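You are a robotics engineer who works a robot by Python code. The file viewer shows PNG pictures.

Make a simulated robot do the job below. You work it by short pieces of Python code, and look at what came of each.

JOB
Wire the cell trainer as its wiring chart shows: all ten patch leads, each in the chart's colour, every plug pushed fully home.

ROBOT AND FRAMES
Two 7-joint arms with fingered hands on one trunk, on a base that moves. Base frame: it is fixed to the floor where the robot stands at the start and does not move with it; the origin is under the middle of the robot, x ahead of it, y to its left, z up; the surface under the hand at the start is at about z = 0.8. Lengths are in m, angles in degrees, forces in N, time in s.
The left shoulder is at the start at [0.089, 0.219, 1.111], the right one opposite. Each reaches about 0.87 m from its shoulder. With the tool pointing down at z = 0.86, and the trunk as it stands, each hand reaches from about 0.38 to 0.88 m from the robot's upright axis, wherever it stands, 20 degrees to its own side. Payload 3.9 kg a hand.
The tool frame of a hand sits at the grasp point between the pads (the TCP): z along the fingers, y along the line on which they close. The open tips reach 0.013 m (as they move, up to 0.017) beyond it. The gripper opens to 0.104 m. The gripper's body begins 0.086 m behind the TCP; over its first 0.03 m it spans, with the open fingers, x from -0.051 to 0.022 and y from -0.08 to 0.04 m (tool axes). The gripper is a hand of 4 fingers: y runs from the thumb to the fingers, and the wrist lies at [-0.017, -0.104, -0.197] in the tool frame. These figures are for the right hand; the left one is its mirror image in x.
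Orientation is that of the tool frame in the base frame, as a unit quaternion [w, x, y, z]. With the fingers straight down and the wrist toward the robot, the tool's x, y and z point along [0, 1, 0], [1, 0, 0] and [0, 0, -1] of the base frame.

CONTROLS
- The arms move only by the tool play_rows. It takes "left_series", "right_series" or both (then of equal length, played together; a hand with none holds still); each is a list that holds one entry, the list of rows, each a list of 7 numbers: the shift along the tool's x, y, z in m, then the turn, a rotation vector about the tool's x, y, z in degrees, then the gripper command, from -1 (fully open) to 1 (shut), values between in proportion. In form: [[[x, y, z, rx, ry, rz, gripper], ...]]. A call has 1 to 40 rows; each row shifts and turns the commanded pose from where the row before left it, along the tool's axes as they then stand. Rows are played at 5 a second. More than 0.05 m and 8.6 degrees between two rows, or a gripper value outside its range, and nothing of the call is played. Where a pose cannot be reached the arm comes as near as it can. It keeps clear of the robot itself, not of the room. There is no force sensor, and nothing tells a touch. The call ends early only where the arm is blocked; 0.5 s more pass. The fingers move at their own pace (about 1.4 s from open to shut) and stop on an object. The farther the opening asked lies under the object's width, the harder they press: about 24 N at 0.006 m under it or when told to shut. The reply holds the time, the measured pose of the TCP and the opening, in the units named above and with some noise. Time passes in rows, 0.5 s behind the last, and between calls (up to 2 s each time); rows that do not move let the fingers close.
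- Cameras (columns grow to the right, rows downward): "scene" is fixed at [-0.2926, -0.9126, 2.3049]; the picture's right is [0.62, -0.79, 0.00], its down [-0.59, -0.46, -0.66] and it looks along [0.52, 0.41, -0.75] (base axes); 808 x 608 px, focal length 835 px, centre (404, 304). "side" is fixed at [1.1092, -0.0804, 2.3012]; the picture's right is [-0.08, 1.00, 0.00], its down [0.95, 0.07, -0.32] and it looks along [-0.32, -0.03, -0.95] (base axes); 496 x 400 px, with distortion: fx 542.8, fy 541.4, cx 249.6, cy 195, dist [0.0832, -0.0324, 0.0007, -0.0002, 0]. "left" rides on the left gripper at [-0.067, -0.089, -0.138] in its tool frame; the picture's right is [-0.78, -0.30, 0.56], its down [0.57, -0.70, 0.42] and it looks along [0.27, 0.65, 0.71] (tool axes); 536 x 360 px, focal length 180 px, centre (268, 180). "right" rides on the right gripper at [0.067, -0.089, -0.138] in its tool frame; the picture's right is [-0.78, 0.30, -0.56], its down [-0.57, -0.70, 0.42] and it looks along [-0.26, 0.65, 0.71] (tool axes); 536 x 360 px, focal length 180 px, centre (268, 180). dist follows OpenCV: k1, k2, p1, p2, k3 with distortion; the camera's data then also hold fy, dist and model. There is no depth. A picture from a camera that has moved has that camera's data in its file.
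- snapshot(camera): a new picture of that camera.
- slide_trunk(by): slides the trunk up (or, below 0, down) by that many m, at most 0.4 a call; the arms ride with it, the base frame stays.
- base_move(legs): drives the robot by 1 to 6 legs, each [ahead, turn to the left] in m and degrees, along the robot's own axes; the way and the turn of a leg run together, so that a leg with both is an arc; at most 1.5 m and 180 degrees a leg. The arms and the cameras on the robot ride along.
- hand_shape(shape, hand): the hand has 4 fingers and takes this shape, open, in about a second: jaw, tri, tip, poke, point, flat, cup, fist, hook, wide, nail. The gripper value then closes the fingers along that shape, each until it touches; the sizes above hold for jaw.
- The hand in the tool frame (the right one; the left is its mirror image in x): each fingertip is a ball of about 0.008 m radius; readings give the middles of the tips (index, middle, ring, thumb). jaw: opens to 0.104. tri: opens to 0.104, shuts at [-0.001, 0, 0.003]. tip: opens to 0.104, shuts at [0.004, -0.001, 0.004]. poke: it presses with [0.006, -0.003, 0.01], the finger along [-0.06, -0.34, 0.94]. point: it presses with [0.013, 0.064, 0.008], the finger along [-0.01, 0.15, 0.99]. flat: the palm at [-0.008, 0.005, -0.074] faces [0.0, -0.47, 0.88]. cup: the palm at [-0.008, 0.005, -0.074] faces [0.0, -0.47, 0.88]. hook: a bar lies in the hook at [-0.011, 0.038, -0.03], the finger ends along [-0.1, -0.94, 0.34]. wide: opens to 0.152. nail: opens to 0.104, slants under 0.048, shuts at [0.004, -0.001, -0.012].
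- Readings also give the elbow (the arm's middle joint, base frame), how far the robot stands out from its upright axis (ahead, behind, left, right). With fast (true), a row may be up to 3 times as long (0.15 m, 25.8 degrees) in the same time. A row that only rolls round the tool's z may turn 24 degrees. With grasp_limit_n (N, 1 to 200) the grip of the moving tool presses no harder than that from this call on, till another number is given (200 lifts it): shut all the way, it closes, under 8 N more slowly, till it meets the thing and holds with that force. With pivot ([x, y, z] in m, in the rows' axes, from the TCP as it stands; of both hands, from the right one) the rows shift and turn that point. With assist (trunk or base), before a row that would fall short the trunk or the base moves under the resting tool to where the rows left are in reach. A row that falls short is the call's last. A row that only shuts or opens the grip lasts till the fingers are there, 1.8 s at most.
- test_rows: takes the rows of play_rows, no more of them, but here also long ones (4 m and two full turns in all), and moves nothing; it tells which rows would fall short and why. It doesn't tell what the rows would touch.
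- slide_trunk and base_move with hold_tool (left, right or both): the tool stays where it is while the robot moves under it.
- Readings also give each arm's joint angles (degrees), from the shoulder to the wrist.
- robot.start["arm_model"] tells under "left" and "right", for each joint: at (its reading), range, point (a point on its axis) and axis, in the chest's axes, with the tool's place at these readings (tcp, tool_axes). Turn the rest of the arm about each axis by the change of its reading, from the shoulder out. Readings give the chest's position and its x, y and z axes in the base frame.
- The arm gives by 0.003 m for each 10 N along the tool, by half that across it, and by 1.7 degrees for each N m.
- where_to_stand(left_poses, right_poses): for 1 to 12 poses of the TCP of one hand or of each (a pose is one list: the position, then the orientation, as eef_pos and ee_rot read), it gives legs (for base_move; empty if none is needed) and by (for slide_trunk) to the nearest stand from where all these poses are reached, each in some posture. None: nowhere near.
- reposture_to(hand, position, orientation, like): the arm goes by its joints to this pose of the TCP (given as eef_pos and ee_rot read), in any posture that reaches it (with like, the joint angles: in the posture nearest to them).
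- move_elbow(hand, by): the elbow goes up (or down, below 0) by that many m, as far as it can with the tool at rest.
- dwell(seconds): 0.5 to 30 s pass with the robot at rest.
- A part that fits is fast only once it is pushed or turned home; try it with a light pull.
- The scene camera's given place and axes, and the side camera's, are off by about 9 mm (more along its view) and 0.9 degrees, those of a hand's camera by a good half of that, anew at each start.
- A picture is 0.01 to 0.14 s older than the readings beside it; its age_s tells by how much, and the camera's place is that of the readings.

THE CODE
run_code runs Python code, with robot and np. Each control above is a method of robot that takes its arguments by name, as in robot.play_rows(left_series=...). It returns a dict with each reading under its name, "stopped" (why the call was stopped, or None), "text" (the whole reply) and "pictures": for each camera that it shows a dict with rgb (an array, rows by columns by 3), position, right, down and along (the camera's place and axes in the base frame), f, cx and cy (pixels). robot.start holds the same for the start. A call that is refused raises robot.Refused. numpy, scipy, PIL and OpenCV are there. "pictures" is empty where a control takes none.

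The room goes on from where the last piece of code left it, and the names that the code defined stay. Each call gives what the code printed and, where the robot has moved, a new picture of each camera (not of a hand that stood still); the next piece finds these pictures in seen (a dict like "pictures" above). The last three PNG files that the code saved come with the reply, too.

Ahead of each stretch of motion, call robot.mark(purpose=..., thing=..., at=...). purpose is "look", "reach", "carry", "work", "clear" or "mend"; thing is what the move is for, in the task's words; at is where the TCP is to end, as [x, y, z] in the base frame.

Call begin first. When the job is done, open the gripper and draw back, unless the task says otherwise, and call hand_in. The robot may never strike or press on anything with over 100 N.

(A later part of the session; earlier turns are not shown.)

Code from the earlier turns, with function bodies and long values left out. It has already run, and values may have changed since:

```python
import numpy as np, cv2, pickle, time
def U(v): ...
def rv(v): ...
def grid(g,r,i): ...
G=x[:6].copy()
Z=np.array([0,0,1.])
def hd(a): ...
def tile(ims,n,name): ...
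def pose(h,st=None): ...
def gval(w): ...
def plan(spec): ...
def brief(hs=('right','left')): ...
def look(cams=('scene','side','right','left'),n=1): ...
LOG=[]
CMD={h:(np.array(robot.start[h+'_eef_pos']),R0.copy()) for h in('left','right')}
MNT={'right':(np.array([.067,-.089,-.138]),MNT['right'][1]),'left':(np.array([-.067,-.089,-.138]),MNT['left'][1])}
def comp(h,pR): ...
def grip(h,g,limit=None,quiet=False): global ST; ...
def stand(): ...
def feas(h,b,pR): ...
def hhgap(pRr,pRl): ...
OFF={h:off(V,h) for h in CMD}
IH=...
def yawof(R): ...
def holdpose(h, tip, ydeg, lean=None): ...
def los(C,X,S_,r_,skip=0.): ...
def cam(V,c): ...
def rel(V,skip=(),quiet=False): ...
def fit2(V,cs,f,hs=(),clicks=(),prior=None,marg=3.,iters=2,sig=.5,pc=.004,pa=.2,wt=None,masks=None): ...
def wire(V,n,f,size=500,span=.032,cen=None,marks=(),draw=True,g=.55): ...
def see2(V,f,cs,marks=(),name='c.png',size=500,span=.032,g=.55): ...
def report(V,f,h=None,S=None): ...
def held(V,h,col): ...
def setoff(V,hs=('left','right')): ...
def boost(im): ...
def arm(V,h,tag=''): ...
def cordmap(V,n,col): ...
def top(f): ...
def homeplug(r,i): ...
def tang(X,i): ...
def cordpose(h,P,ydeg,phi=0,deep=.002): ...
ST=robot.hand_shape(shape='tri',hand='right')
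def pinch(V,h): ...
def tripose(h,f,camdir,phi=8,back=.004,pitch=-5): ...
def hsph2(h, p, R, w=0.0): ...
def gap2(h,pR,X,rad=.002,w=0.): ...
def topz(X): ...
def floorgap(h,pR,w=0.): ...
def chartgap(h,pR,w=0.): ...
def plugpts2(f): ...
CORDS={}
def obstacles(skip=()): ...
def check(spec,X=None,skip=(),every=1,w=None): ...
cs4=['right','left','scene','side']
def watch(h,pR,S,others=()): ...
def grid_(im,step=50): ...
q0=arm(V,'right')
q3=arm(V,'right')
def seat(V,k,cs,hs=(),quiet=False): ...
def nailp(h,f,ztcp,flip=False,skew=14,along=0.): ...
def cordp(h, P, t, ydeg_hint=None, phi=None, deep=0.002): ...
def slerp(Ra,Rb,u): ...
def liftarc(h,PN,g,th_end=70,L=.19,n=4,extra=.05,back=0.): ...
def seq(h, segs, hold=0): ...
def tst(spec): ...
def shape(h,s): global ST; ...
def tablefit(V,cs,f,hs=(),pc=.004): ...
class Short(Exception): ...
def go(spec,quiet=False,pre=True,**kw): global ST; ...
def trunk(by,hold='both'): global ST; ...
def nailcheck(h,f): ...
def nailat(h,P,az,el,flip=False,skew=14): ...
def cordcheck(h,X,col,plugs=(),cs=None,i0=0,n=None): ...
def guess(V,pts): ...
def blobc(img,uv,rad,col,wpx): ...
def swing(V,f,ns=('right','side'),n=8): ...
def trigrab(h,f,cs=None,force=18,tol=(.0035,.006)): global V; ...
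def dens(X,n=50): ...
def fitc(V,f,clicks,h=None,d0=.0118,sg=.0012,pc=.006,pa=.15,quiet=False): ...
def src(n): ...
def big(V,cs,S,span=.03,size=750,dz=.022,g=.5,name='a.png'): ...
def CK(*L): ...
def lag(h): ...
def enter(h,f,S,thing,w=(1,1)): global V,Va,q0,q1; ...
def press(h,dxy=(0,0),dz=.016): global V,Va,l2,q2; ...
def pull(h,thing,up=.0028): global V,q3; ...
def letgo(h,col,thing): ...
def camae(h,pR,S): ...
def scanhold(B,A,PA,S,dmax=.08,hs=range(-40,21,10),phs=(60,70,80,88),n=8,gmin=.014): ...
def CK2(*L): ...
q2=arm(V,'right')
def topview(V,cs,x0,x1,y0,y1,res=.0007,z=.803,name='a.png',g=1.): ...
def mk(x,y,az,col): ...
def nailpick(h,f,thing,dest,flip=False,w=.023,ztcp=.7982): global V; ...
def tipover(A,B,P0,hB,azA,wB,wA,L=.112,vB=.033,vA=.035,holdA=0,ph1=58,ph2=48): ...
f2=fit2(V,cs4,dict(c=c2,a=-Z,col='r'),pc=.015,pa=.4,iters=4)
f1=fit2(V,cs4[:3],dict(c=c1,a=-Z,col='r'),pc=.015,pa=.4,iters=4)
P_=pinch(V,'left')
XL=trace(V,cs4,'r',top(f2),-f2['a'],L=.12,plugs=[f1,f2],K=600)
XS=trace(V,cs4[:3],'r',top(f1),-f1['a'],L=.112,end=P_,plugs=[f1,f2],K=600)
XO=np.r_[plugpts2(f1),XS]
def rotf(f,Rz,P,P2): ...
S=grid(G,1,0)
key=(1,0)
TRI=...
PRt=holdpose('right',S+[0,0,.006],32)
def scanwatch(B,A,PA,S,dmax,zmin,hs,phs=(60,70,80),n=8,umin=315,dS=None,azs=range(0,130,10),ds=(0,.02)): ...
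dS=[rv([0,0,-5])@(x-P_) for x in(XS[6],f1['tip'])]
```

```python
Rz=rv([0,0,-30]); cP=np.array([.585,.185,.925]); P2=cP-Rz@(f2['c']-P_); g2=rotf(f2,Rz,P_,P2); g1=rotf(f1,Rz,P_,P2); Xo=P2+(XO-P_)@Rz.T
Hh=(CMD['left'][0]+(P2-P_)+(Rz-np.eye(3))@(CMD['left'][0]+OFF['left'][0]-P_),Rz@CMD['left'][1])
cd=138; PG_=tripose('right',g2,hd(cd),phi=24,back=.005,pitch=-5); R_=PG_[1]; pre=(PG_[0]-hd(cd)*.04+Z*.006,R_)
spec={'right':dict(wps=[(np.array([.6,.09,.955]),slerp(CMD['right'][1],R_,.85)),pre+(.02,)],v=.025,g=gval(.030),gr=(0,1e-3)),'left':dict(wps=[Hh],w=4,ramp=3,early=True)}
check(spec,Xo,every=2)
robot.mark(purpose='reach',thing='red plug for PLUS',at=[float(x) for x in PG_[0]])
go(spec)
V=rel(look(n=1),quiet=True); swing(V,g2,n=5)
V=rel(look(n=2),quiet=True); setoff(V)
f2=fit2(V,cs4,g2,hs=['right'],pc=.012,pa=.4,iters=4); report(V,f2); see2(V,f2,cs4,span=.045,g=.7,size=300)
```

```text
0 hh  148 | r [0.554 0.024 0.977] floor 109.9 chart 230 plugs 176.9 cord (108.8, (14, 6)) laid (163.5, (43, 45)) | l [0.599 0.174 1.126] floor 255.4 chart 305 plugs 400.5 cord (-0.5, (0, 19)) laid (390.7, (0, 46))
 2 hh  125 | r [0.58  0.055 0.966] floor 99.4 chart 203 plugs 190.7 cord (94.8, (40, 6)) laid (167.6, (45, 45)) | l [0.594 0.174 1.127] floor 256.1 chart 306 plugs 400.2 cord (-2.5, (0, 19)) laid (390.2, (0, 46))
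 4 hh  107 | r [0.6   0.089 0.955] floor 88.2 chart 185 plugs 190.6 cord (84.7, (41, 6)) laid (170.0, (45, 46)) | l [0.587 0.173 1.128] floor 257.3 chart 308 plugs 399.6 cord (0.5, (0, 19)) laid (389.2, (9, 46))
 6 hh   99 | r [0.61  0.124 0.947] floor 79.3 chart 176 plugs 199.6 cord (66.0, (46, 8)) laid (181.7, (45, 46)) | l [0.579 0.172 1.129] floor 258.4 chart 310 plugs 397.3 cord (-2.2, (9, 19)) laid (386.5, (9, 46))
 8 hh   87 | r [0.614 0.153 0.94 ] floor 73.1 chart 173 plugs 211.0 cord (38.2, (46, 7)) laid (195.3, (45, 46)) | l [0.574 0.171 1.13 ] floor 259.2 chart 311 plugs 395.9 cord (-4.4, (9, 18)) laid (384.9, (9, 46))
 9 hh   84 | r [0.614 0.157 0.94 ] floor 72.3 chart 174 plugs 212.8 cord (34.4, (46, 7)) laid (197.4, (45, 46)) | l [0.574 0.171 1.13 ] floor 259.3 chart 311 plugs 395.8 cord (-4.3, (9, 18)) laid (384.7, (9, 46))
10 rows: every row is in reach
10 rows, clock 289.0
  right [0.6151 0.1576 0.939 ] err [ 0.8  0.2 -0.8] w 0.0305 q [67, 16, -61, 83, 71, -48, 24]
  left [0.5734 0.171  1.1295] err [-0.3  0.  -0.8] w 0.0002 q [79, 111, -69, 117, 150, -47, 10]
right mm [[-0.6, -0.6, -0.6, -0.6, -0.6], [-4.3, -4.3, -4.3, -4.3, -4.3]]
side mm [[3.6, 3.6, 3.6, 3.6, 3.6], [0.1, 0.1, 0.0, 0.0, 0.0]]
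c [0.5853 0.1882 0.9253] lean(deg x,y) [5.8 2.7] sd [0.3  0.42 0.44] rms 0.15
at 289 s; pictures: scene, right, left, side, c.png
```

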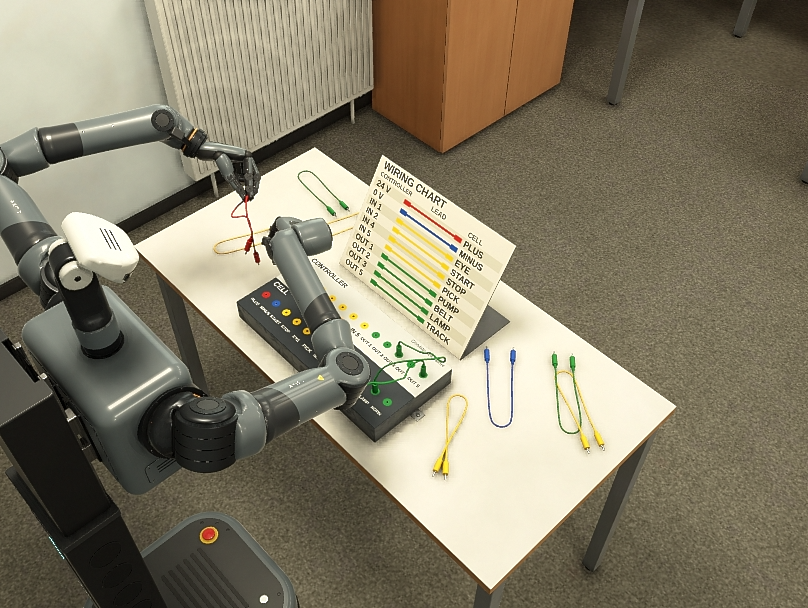

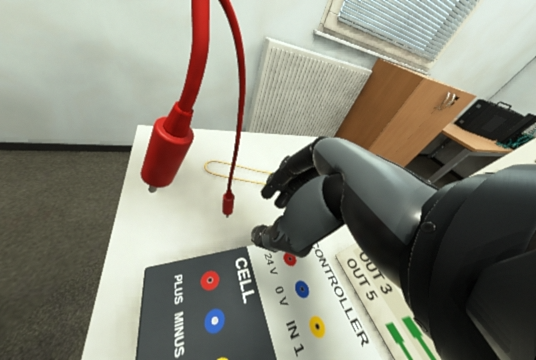

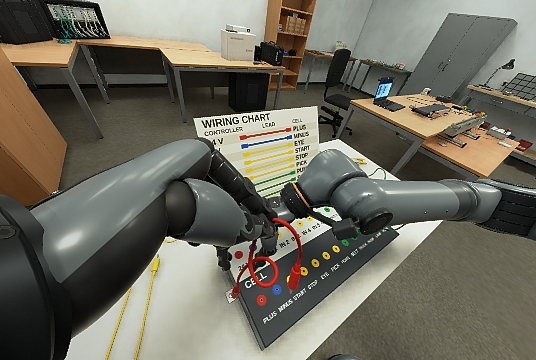

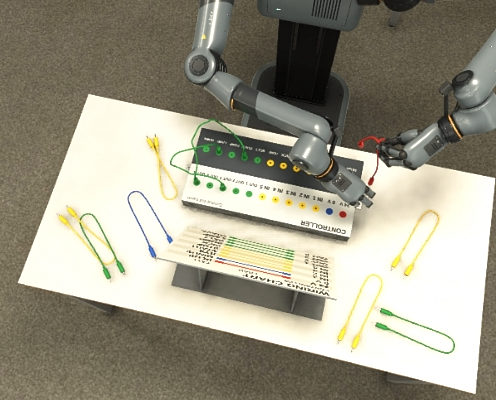

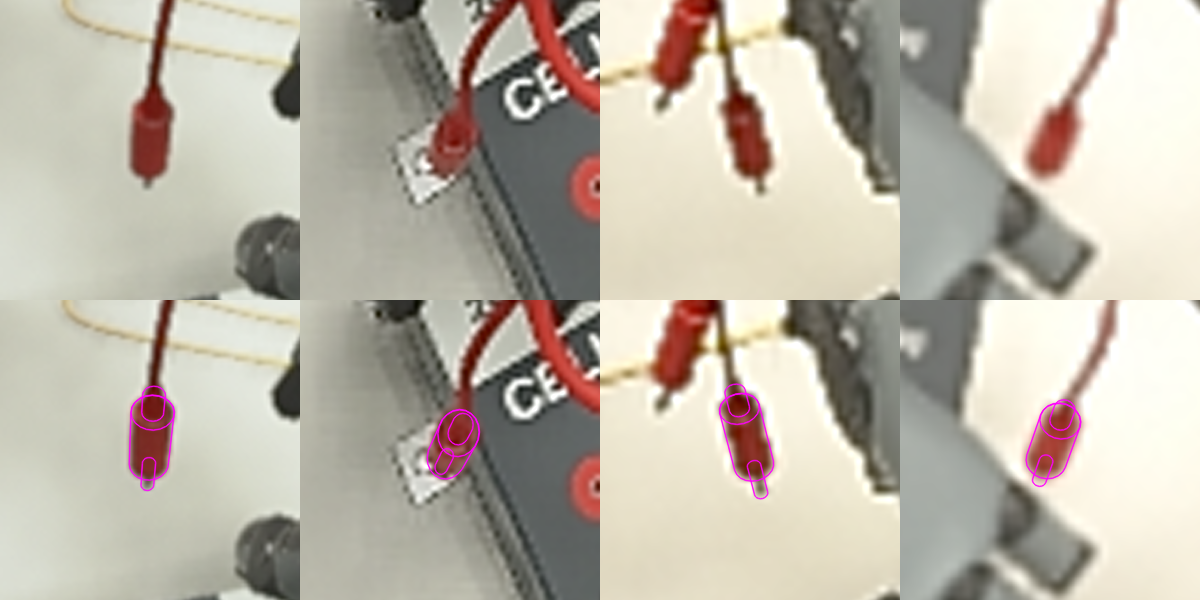

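```python
f1=fit2(V,cs4,g1,hs=['right'],pc=.012,pa=.4,iters=3); report(V,f1)
PG_=tripose('right',f2,hd(cd),phi=23,back=.0055,pitch=-4); print(gap2('right',PG_,plugpts2(f1),.006,.03),gap2('right',PG_,np.linspace(top(f2),top(f2)+[0,0,.1],10),.002,.03))
go({'right':dict(wps=[comp('right',PG_)],v=.012)},quiet=True)
f2,ok,e,al=trigrab('right',f2)
```

```text
c [0.5301 0.1399 1.036 ] lean(deg x,y) [-15.3  13.6] sd [0.07 0.13 0.11] rms 0.15
(21.7, (42, 1)) (4.3, (40, 6))
c [0.5806 0.1895 0.9441] lean(deg x,y) [-5.7  6. ] sd [0.51 0.45 0.5 ] rms 0.36
   in hand c [ 6.6 -0.8 -7.8] a [-0.207 -0.159  0.965] tips along [ 6.5 11.1 15.8] dist [25.  29.7 21.2]
axis off centre mm [ 5.2 -2.7] tips along 12.0
at 291 s; pictures: scene, right, side, c.png
```

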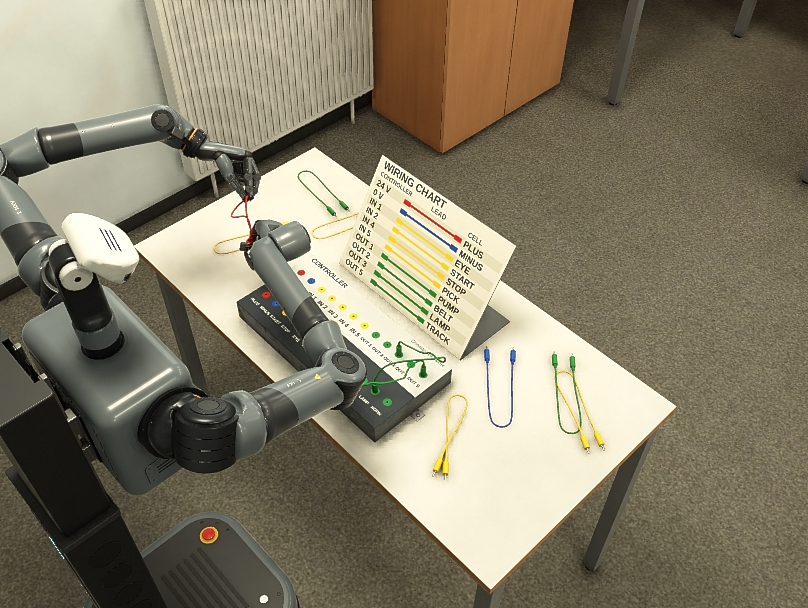

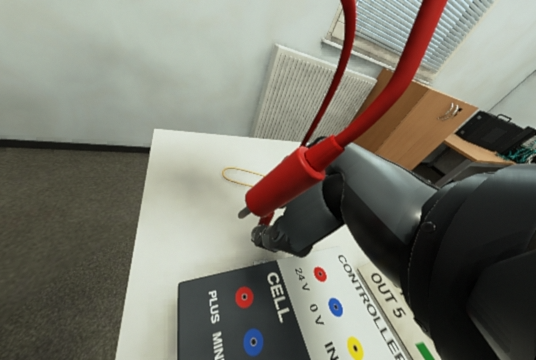

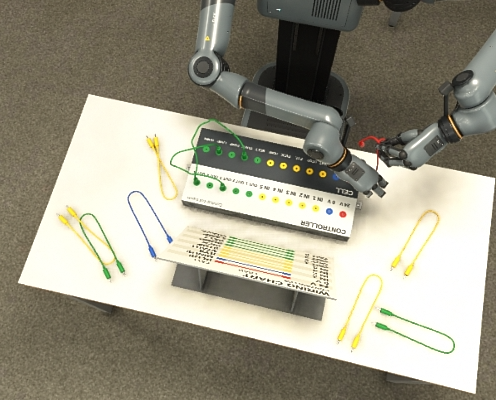

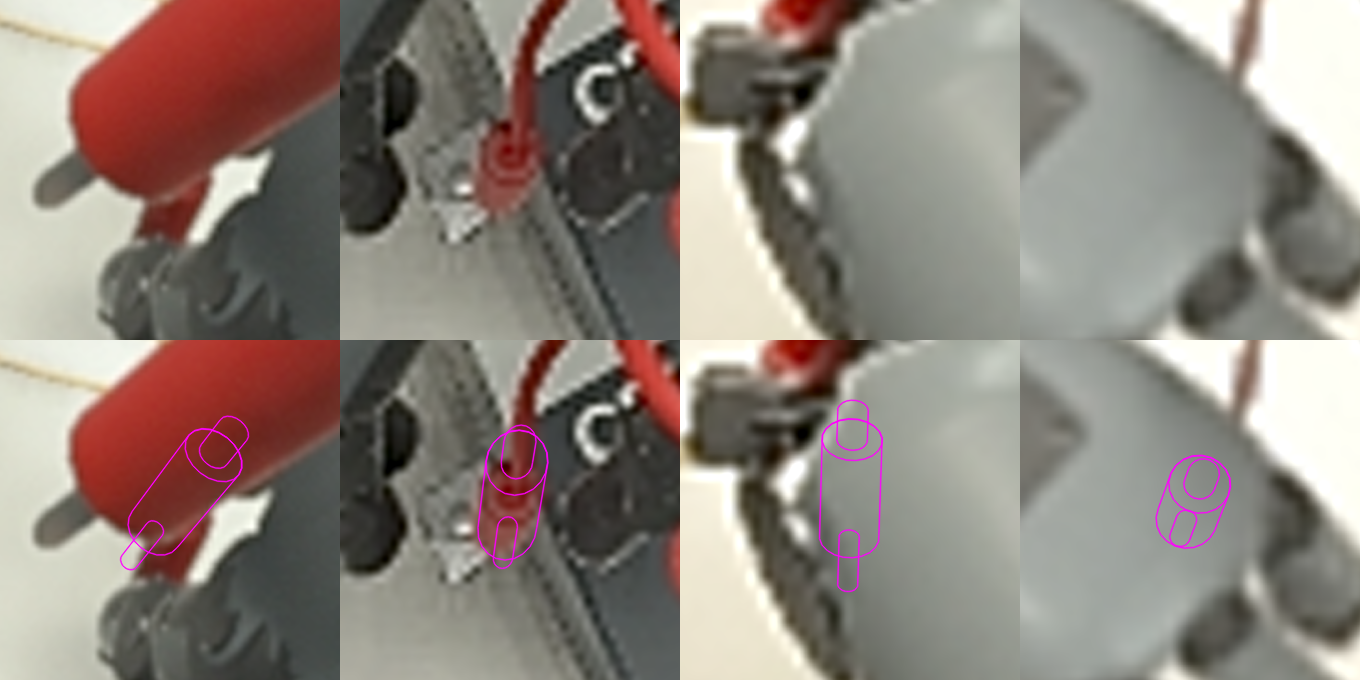

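```python
f2=dict(c=np.array([.5853,.1882,.9253]),a=U([np.radians(5.8),np.radians(2.7),-1]),col='r')
fl=fit2(V,['left'],f2,hs=['right'],pc=.002,pa=.05); report(V,fl,'right')
c_,a_=IH['right']; e=c_+a_*((.0037-c_[2])/a_[2])-[-.001,0,.0037]; print(e*1e3)
assert abs(e[0])<.0035 and abs(e[1])<.005
grip('right',1,18,quiet=True); print(np.round(np.array(ST['right_fingertips'])[[0,1,3]]*1e3,1).tolist())
IH['right']=TRI['right']; PRt=holdpose('right',S+[0,0,.006],35); P_=pinch(V,'left')
H=cordpose('left',np.array([.61,.265,.977]),-16,60,deep=.004); print(watch('left',H,S+[0,0,.004],[('right',PRt)]))
pr,Rr=CMD['right']
spec={'right':dict(wps=[(pr*.4+PRt[0]*.6+[0,0,.012],slerp(Rr,PRt[1],.7)),(PRt[0]+[0,0,.009],PRt[1]),comp('right',PRt)+(.008,)],v=.012),
      'left':dict(wps=[cordpose('left',P_+[.005,.045,-.035],-23,48,deep=.004),H],v=.02)}
def carrycheck(spec,A,B,Xd,h0):
    pp=plan(spec); P0=CMD[B][0]; out=[]
    for a,b in zip(pp[A][0],pp[B][0]):
        Xp=b[0]+(Xd-P0)@rv([0,0,yawof(b[1])-h0]).T; out.append((gap2(A,a,Xp,.006)[0],round(float(np.linalg.norm(a[0]-b[0]))*1e3),round(hhgap(*((a,b) if A=='right' else (b,a)))[0]*1e3)))
    print('dangling gap, span, hands',out)
carrycheck(spec,'right','left',np.r_[plugpts2(f1),np.linspace(top(f1),P_+[-.02,-.02,0],5)],yawof(CMD['left'][1])); tst(spec)
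```

```text
c [0.5837 0.1876 0.9261] lean(deg x,y) [-1.4  6.1] sd [0.74 0.74 2.13] rms 0.18
   in hand c [-3.  -3.2  7.7] a [-0.263 -0.109  0.959] tips along [-10.1  -4.5  -2.7] dist [26.7 27.3 21.3]
[-0.9288 -2.7504  0.    ]
[[8.1, 8.1, 4.8], [-11.7, 5.6, 3.9], [-0.5, -12.6, 3.1]]
az 94 el 47 d 0.34 depth 0.29 px [312. 270.] own 0.025 other (0.008, 9)
dangling gap, span, hands [(18.7, 194, 71), (16.6, 186, 79), (20.0, 178, 79), (23.0, 172, 75), (24.5, 167, 74), (29.9, 165, 77), (33.7, 166, 83), (37.4, 166, 89), (41.5, 163, 92), (45.9, 160, 94), (47.4, 159, 93)]
11 rows, hands apart 0.071 : every row is in reach
at 292 s; pictures: scene, right, side
```

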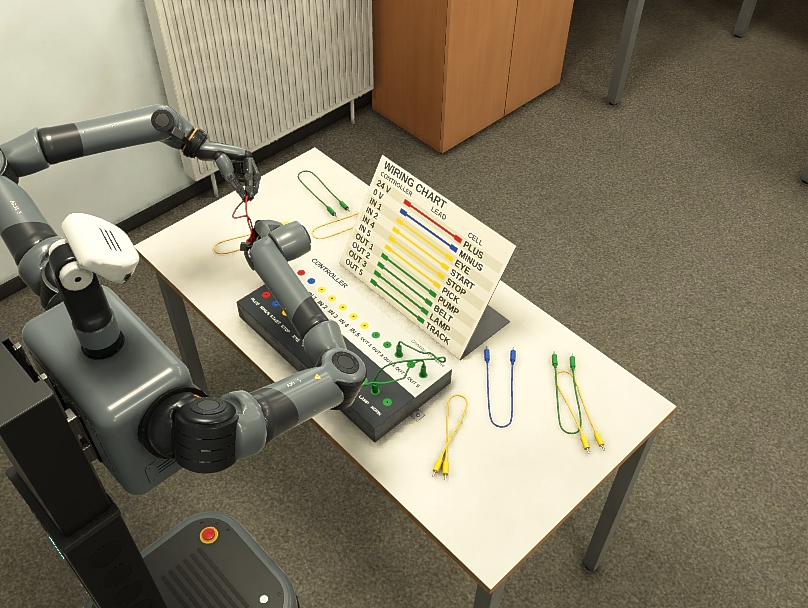

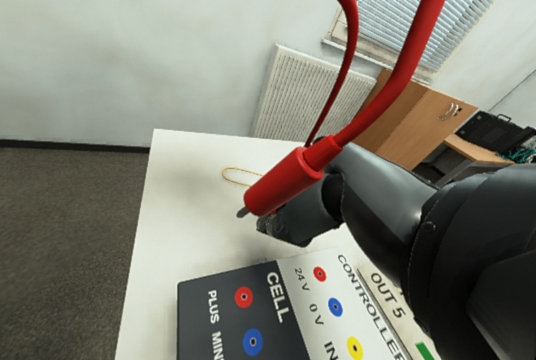

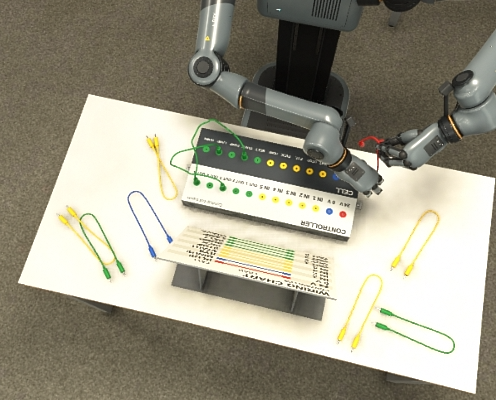

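```python
robot.mark(purpose='carry',thing='red plug over PLUS',at=[float(x) for x in PRt[0]])
go(spec)
def hover(h,col,n=5):
    global V
    V=rel(look(n=1),skip=[key],quiet=True); V=rel(look(n=n),skip=[key]); arm(V,h); setoff(V); o='left' if h=='right' else 'right'
    big(V,[h,o],S,span=.027,dz=.02)
    tile([boost(wire(V,n_,held(V,h,col),375,.027,cen=S+[0,0,.02],g=.5,marks=[S])) for n_ in(h,o)],2,'b.png')
hover('right','r')
```

```text
11 rows, clock 298.2
  right [0.5555 0.1431 0.8933] err [0.9 0.5 0.7] w 0.0 q [70, 24, -71, 106, 44, -58, 59]
  left [0.6011 0.2622 0.9952] err [-8.8 -2.3 17.3] w 0.0002 q [139, 112, -148, 101, 165, -46, -10]
left n 3 dt [2.36 1.05 0.3 ] dr [ 0.   -0.01  0.  ] sd [0.77 1.47 1.43] max px 1.04
right n 5 dt [ 0.09 -0.26 -0.36] dr [ 0.01  0.01 -0.04] sd [0.23 0.23 0.35] max px 0.06
 right true [0.5558 0.1433 0.8941] minus cmd mm [1.21 0.64 1.55] deg [-0.23  0.12 -0.07] tips [[8.1, 8.1, 4.8], [-11.2, 7.4, 3.7], [-1.0, -11.7, 2.8]]
at 298 s; pictures: scene, right, left, side, a.png, b.png
```

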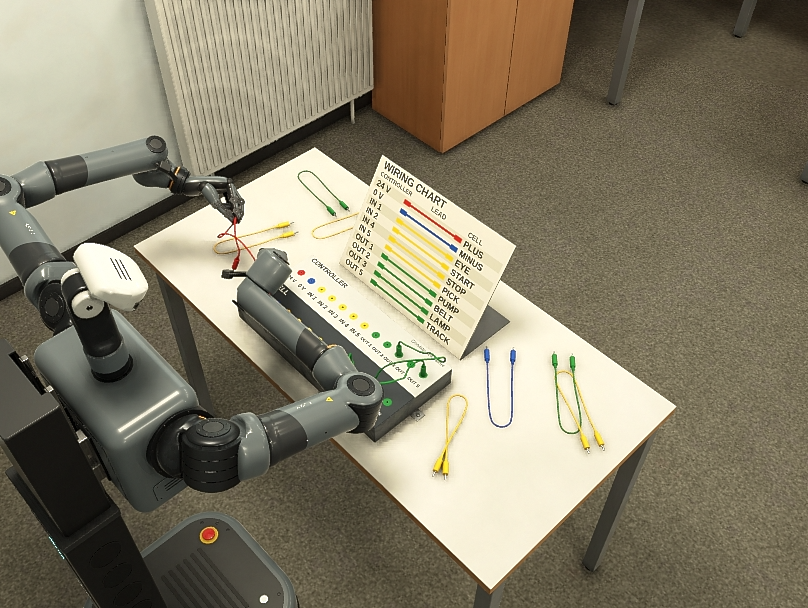

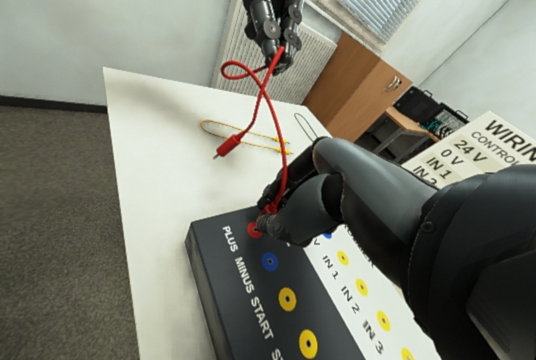

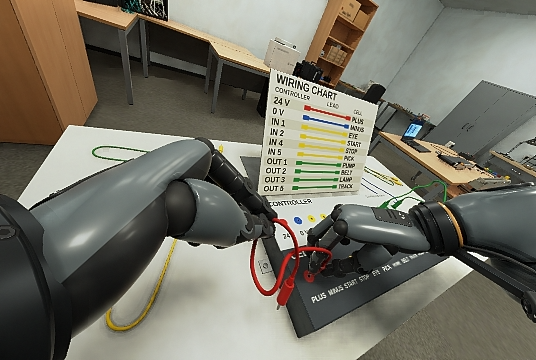

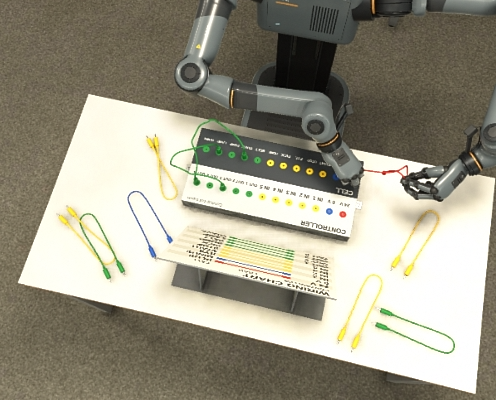

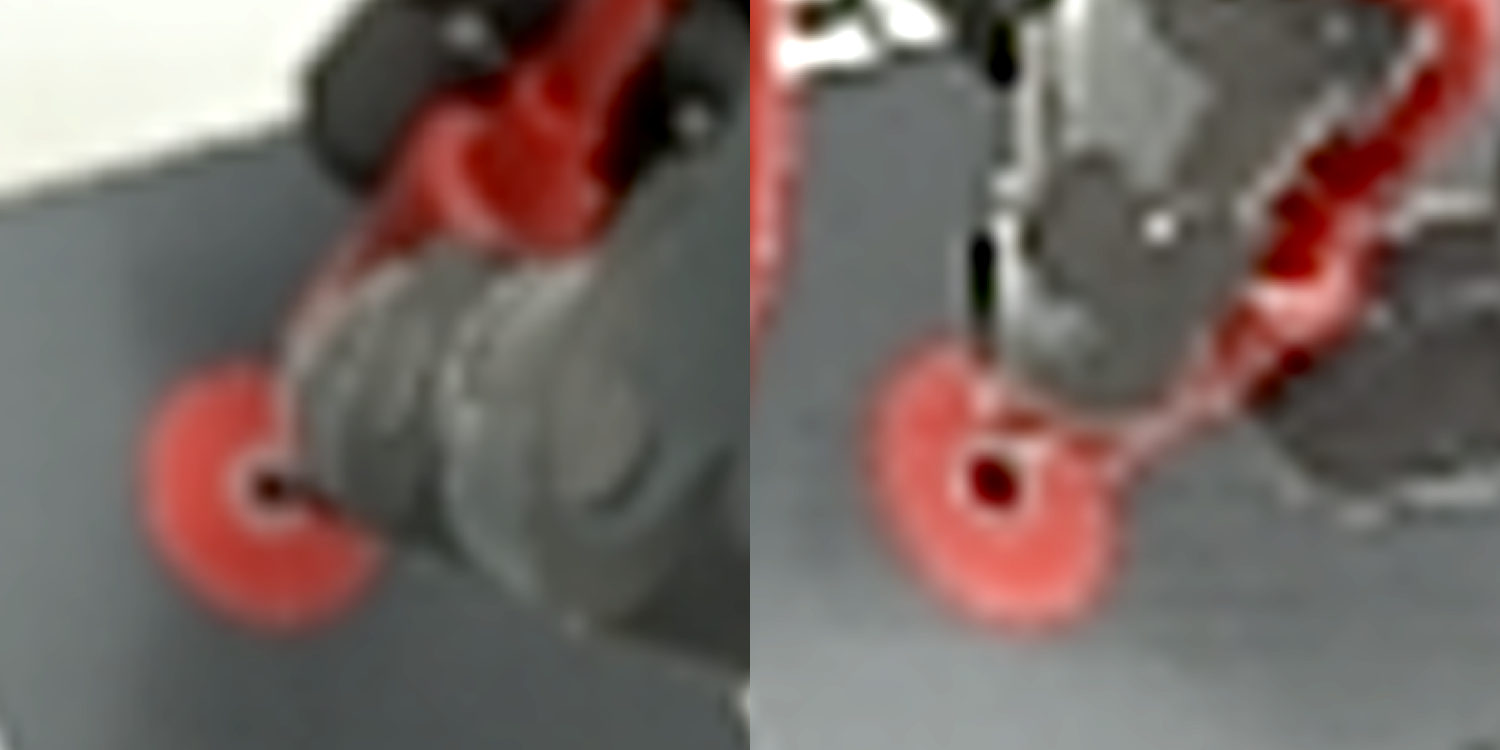

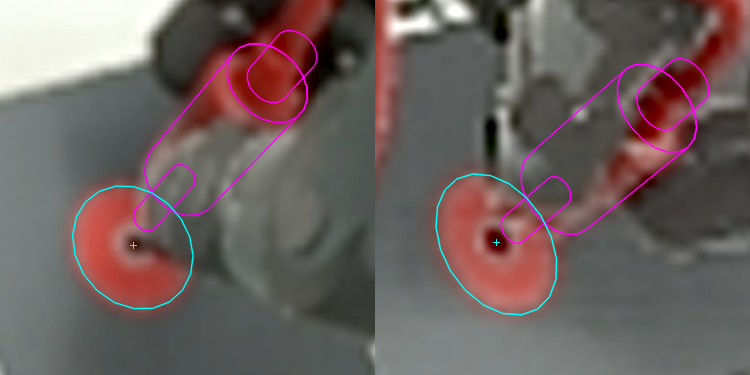

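```python
brief(); print(ST['chest axes'],ST['text'][:600]); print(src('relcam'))
for l in LOG[-6:]: print(l['clock'],l['chest position'],l['left_joint angles'],l['left_elbow'])
```

```text
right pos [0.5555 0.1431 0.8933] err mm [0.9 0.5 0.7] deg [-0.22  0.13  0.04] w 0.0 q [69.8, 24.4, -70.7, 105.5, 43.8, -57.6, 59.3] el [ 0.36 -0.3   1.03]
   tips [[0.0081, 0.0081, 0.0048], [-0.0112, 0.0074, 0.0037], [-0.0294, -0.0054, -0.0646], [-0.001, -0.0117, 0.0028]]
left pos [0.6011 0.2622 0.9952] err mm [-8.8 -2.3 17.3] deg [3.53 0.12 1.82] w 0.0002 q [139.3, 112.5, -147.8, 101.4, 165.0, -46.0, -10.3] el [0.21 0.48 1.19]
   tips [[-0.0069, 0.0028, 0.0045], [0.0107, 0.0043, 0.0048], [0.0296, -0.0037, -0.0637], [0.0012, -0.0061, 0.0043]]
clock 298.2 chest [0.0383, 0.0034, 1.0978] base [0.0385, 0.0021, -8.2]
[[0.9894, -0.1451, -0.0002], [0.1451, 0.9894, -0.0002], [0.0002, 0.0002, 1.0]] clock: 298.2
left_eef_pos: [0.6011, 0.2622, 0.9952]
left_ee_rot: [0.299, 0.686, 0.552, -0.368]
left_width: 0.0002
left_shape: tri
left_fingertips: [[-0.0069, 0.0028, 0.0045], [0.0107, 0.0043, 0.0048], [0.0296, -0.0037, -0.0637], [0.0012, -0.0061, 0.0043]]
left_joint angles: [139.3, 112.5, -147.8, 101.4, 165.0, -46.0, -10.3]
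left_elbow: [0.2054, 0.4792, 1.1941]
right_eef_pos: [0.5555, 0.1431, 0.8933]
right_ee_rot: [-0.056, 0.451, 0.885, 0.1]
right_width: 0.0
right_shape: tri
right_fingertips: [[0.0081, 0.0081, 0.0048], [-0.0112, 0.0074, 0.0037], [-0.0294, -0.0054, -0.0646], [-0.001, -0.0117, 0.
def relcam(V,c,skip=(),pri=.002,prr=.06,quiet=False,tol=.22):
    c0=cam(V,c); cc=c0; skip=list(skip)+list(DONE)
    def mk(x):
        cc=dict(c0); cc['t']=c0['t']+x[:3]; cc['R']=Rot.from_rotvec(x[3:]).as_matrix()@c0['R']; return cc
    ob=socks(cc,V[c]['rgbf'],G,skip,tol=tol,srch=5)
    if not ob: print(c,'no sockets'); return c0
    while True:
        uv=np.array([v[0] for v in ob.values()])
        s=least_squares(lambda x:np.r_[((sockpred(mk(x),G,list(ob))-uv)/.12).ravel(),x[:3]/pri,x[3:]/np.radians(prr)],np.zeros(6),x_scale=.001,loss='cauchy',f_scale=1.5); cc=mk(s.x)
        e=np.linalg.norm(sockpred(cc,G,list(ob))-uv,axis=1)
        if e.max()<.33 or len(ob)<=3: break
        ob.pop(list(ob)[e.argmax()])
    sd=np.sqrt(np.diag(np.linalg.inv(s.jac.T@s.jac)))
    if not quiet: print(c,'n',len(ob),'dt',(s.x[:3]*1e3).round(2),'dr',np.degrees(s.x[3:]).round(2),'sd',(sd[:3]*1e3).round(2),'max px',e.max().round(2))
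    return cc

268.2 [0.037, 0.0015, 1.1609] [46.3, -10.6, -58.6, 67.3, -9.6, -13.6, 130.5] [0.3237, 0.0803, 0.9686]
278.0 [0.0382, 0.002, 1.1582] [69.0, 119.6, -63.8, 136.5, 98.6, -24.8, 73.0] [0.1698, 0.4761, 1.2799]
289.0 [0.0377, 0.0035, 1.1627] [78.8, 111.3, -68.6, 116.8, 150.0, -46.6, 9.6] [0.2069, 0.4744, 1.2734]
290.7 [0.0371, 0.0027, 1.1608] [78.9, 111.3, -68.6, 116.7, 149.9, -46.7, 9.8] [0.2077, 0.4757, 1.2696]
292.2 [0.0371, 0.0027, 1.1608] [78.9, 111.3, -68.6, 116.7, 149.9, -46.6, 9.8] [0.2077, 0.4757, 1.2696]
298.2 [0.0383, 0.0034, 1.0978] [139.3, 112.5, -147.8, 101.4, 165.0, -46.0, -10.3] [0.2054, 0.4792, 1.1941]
at 298 s; pictures: none, as the robot has not moved
```

```python
cl=CK(('right','rear',517,177,.45),('right','top',565,95,.9),('right','edge',385,185,.5),('right','edge',298,312,.6),('left','ring',1310,305,.6),('left','ring',1265,295,.6),('left','edge',1175,440,.6),('left','fring',1105,470,.7))
f=fitc(V,held(V,'right','r'),cl,'right',pc=.004,pa=.1); report(V,f,'right',S)
see2(V,f,['right','left'],marks=[S],span=.027,size=450)
```

```text
residuals [('r', 'rear', [-0.2, -0.3]), ('r', 'top', [0.1, 0.9]), ('r', 'edge', [0.4]), ('r', 'edge', [-0.0]), ('l', 'ring', [-0.2]), ('l', 'ring', [0.3]), ('l', 'edge', [-0.4]), ('l', 'fring', [0.1])]
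c [0.5573 0.1441 0.8855] lean(deg x,y) [ 1.2 -1.8] sd [1.33 1.03 1.01] rms 0.50
   tip-socket mm [0.42 0.86 5.36]
   in hand c [-1.9  0.6  8.5] a [-0.227 -0.127  0.966] tips along [-6.8 -3.4 -4.2] dist [11.1 12.  13. ]
at 298 s; pictures: c.png
```

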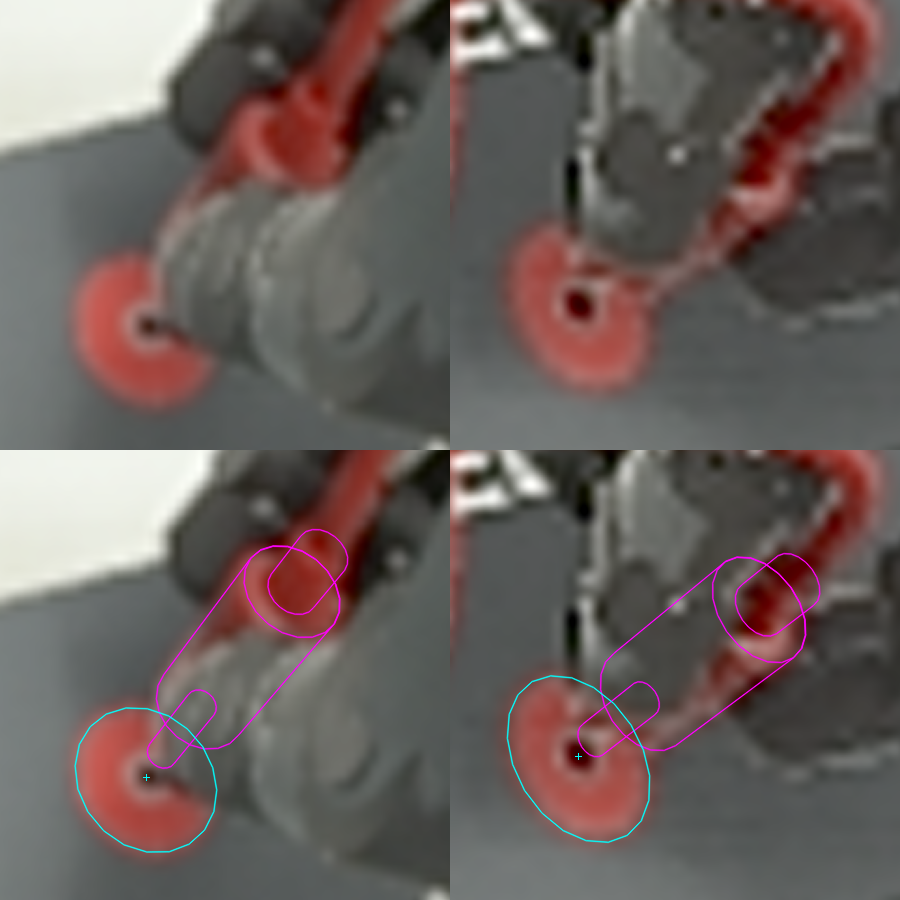

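```python
lg=enter('right',f,S,'red plug into PLUS',w=(.8,.8))
print(np.round(np.array(ST['right_fingertips'])[[0,1,3]]*1e3,1).tolist(),ST['chest position'])
see2(V,held(V,'right','r'),['right','left'],[S],span=.022,g=.5,size=400)
```

```text
moved [-0.6 -1.2 -7.7] lag [-0.3 -0.5  1.7]
[[8.1, 8.1, 4.8], [-10.6, 6.4, 3.6], [-2.1, -11.2, 2.7]] [0.0379, 0.0033, 1.0978]
at 300 s; pictures: scene, right, side, c.png
```

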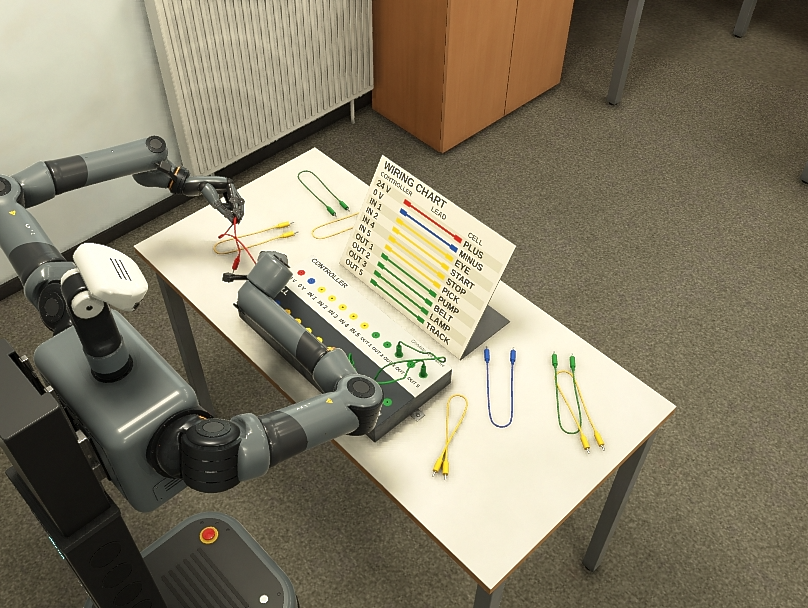

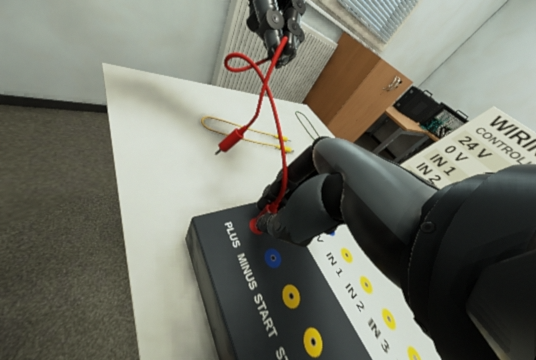

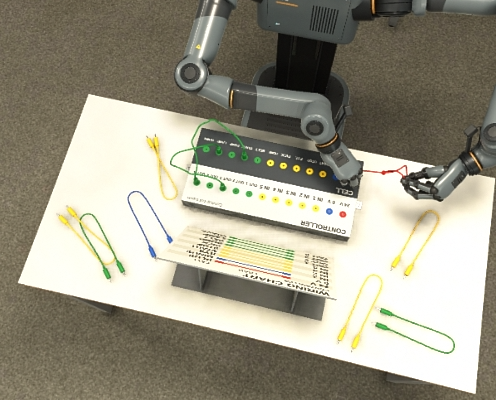

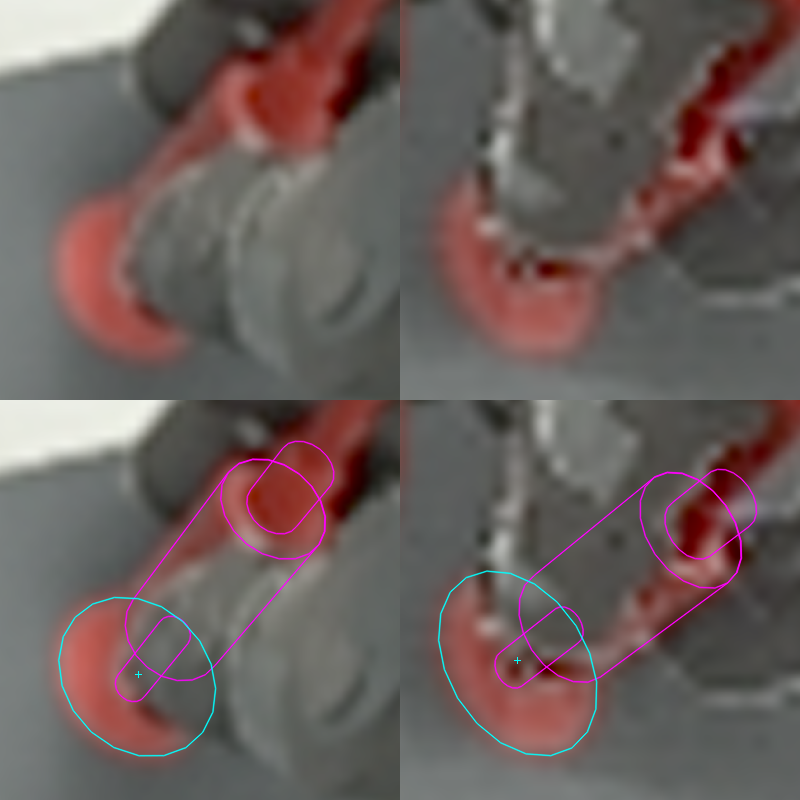

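```python
def homeview(h,n=6,size=400):
    global V
    o='left' if h=='right' else 'right'; V=rel(look(n=n),skip=[key],quiet=True); hm=homeplug(*key)
    tile([boost(wire(V,n_,hm,size,.024,cen=S+[0,0,.017],g=.6,draw=d,marks=[S] if d else [])) for d in(False,True) for n_ in (h,o)],4,'a.png')
press('right',(0,0),.0185); print('expected stop',S[2]+.0136+(q0[2]-f['c'][2]))
homeview('right')
```

```text
pressed: moved [  0.1  -0.3 -10.1] tcp z 0.8763 true-cmd [ 1.  -0.2 11.6] tips [[8.1, 8.1, 4.8], [-11.2, 6.7, 2.5], [-2.1, -11.2, 2.7]]
expected stop 0.8752907788240337
at 302 s; pictures: scene, right, side, a.png
```

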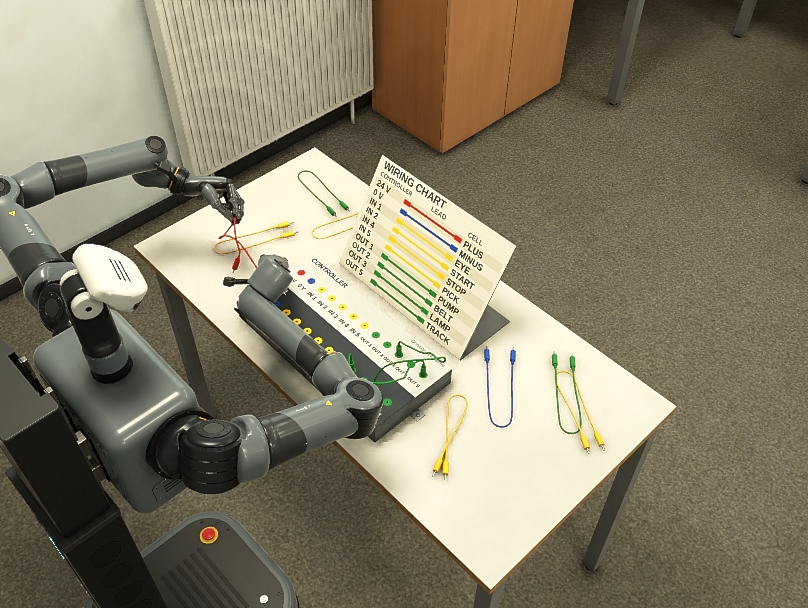

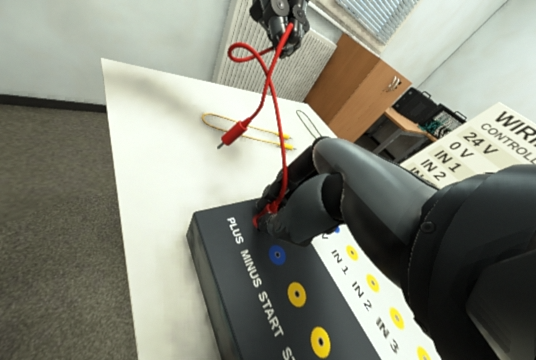

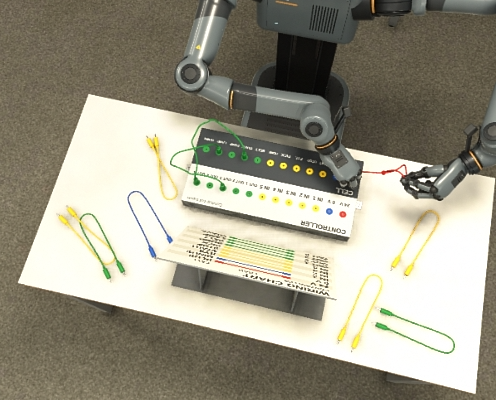

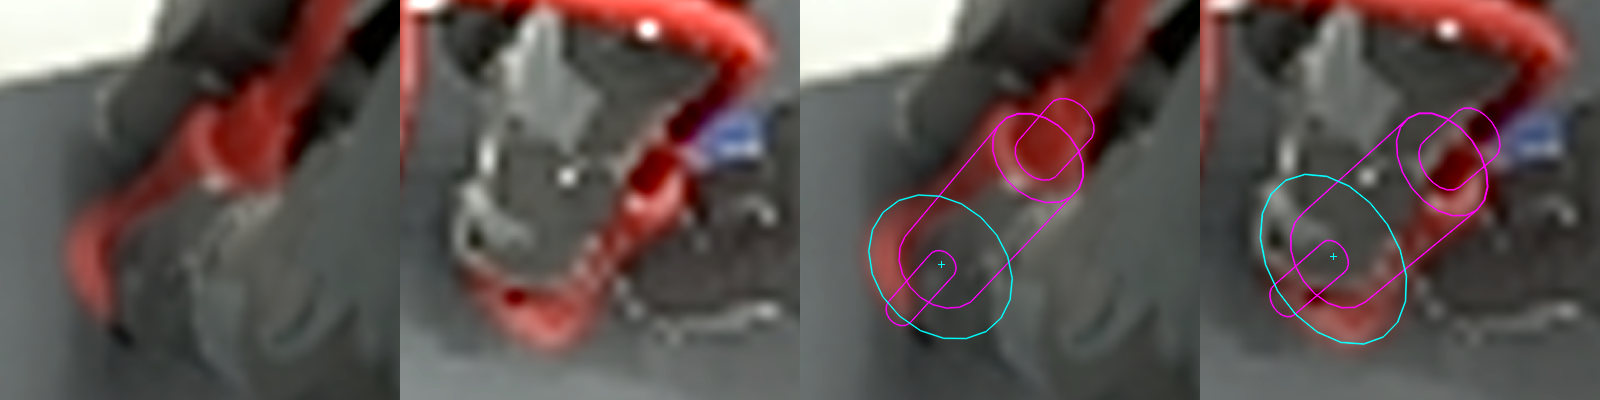

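```python
def finish(h,col,thing):
    pull(h,thing); held_=(q3-q2)[2]<.0019
    if held_: letgo(h,col,thing)
    else: print('ROSE: not let go')
    homeview(h,8); return held_
finish('right','r','red plug in PLUS')
```

```text
pull: rose [-0.   0.3  1.2] true-cmd-off [-0.2 -0.6 -1.6]
at 306 s; pictures: scene, right, side, a.png
```

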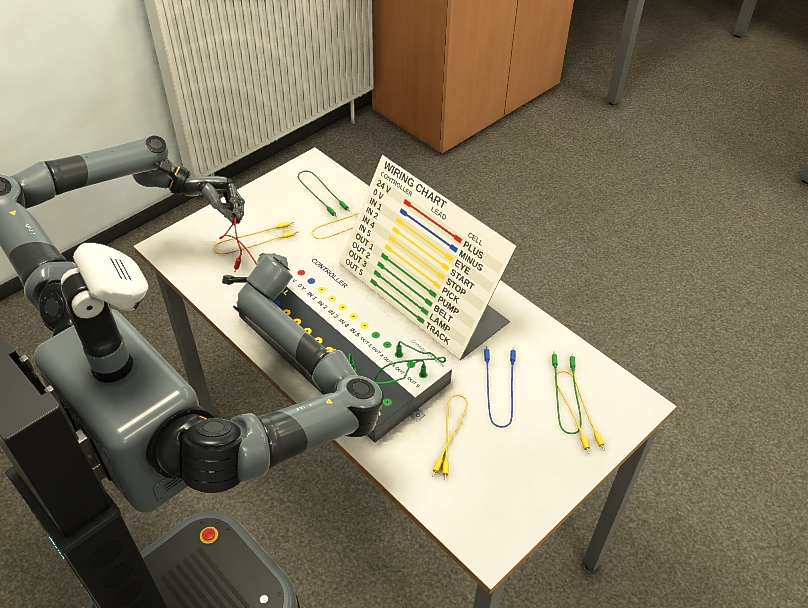

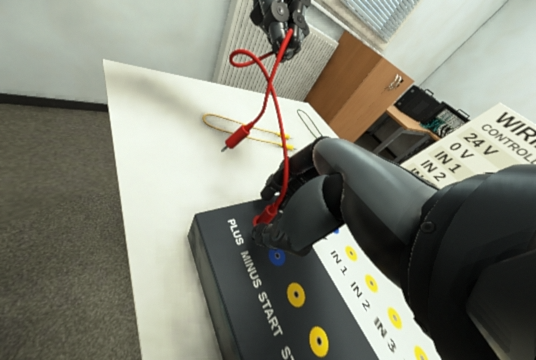

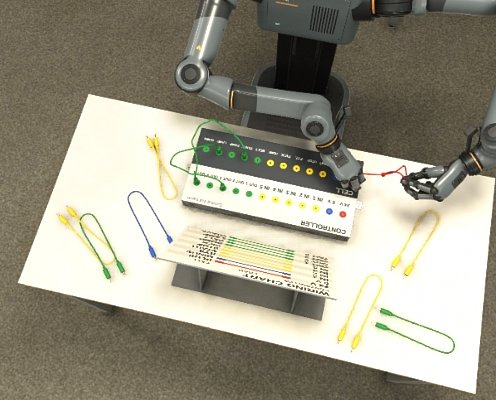

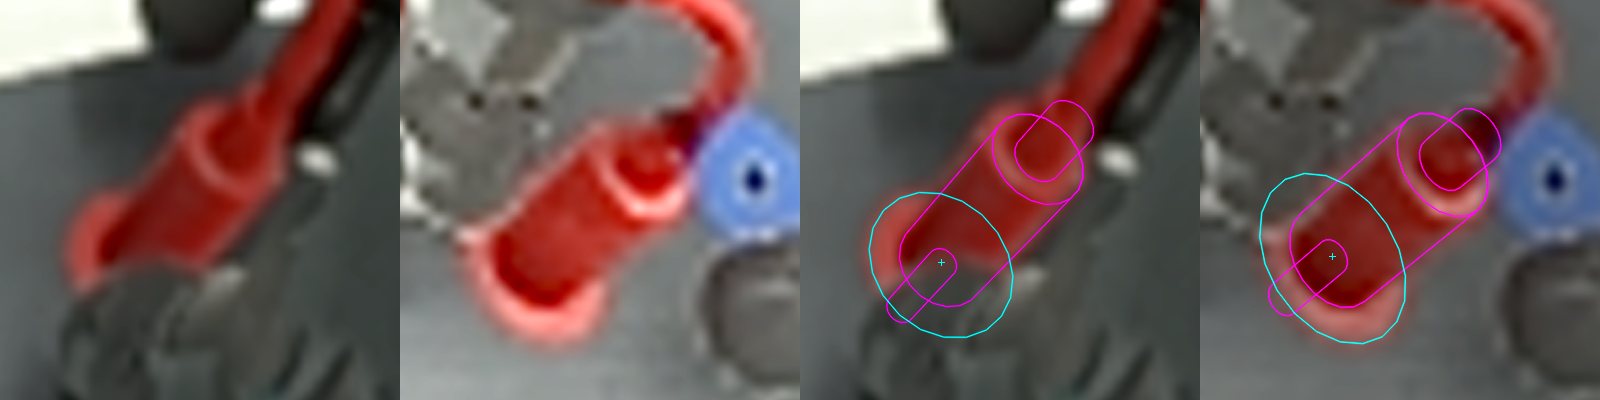

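```python
robot.mark(purpose='mend',thing='left elbow out of its joint limits',at=[float(x) for x in pose('left')[0]])
ST=robot.move_elbow(hand='left',by=-.2); print(ST['stopped'],[l for l in ST['text'].split('\n') if ':' not in l or 'elbow' in l]); brief()
```

```text
None ['left_elbow: [0.2012, 0.4794, 1.1962]', 'right_elbow: [0.3576, -0.3025, 1.0192]']
right pos [0.5533 0.1418 0.8778] err mm [-1.  -0.1 -0.7] deg [ 0.03  0.13 -0.06] w 0.0261 q [68.4, 24.3, -71.9, 105.3, 41.9, -56.5, 59.7] el [ 0.36 -0.3   1.02]
   tips [[0.0087, 0.0211, 0.0041], [-0.0106, 0.0205, 0.0041], [-0.03, -0.0066, -0.0544], [0.0004, -0.0227, 0.0029]]
left pos [0.6026 0.2626 0.9947] err mm [-7.3 -1.9 16.8] deg [ 3.44 -0.08  1.95] w 0.0002 q [139.3, 112.5, -147.8, 101.4, 165.0, -46.0, -10.3] el [0.2  0.48 1.2 ]
   tips [[-0.0069, 0.0028, 0.0045], [0.0107, 0.0043, 0.0048], [0.0296, -0.0037, -0.0637], [0.0012, -0.0061, 0.0043]]
clock 308.0 chest [0.0374, 0.0036, 1.0988] base [0.0385, 0.0021, -8.2]
at 308 s; pictures: scene, side
```

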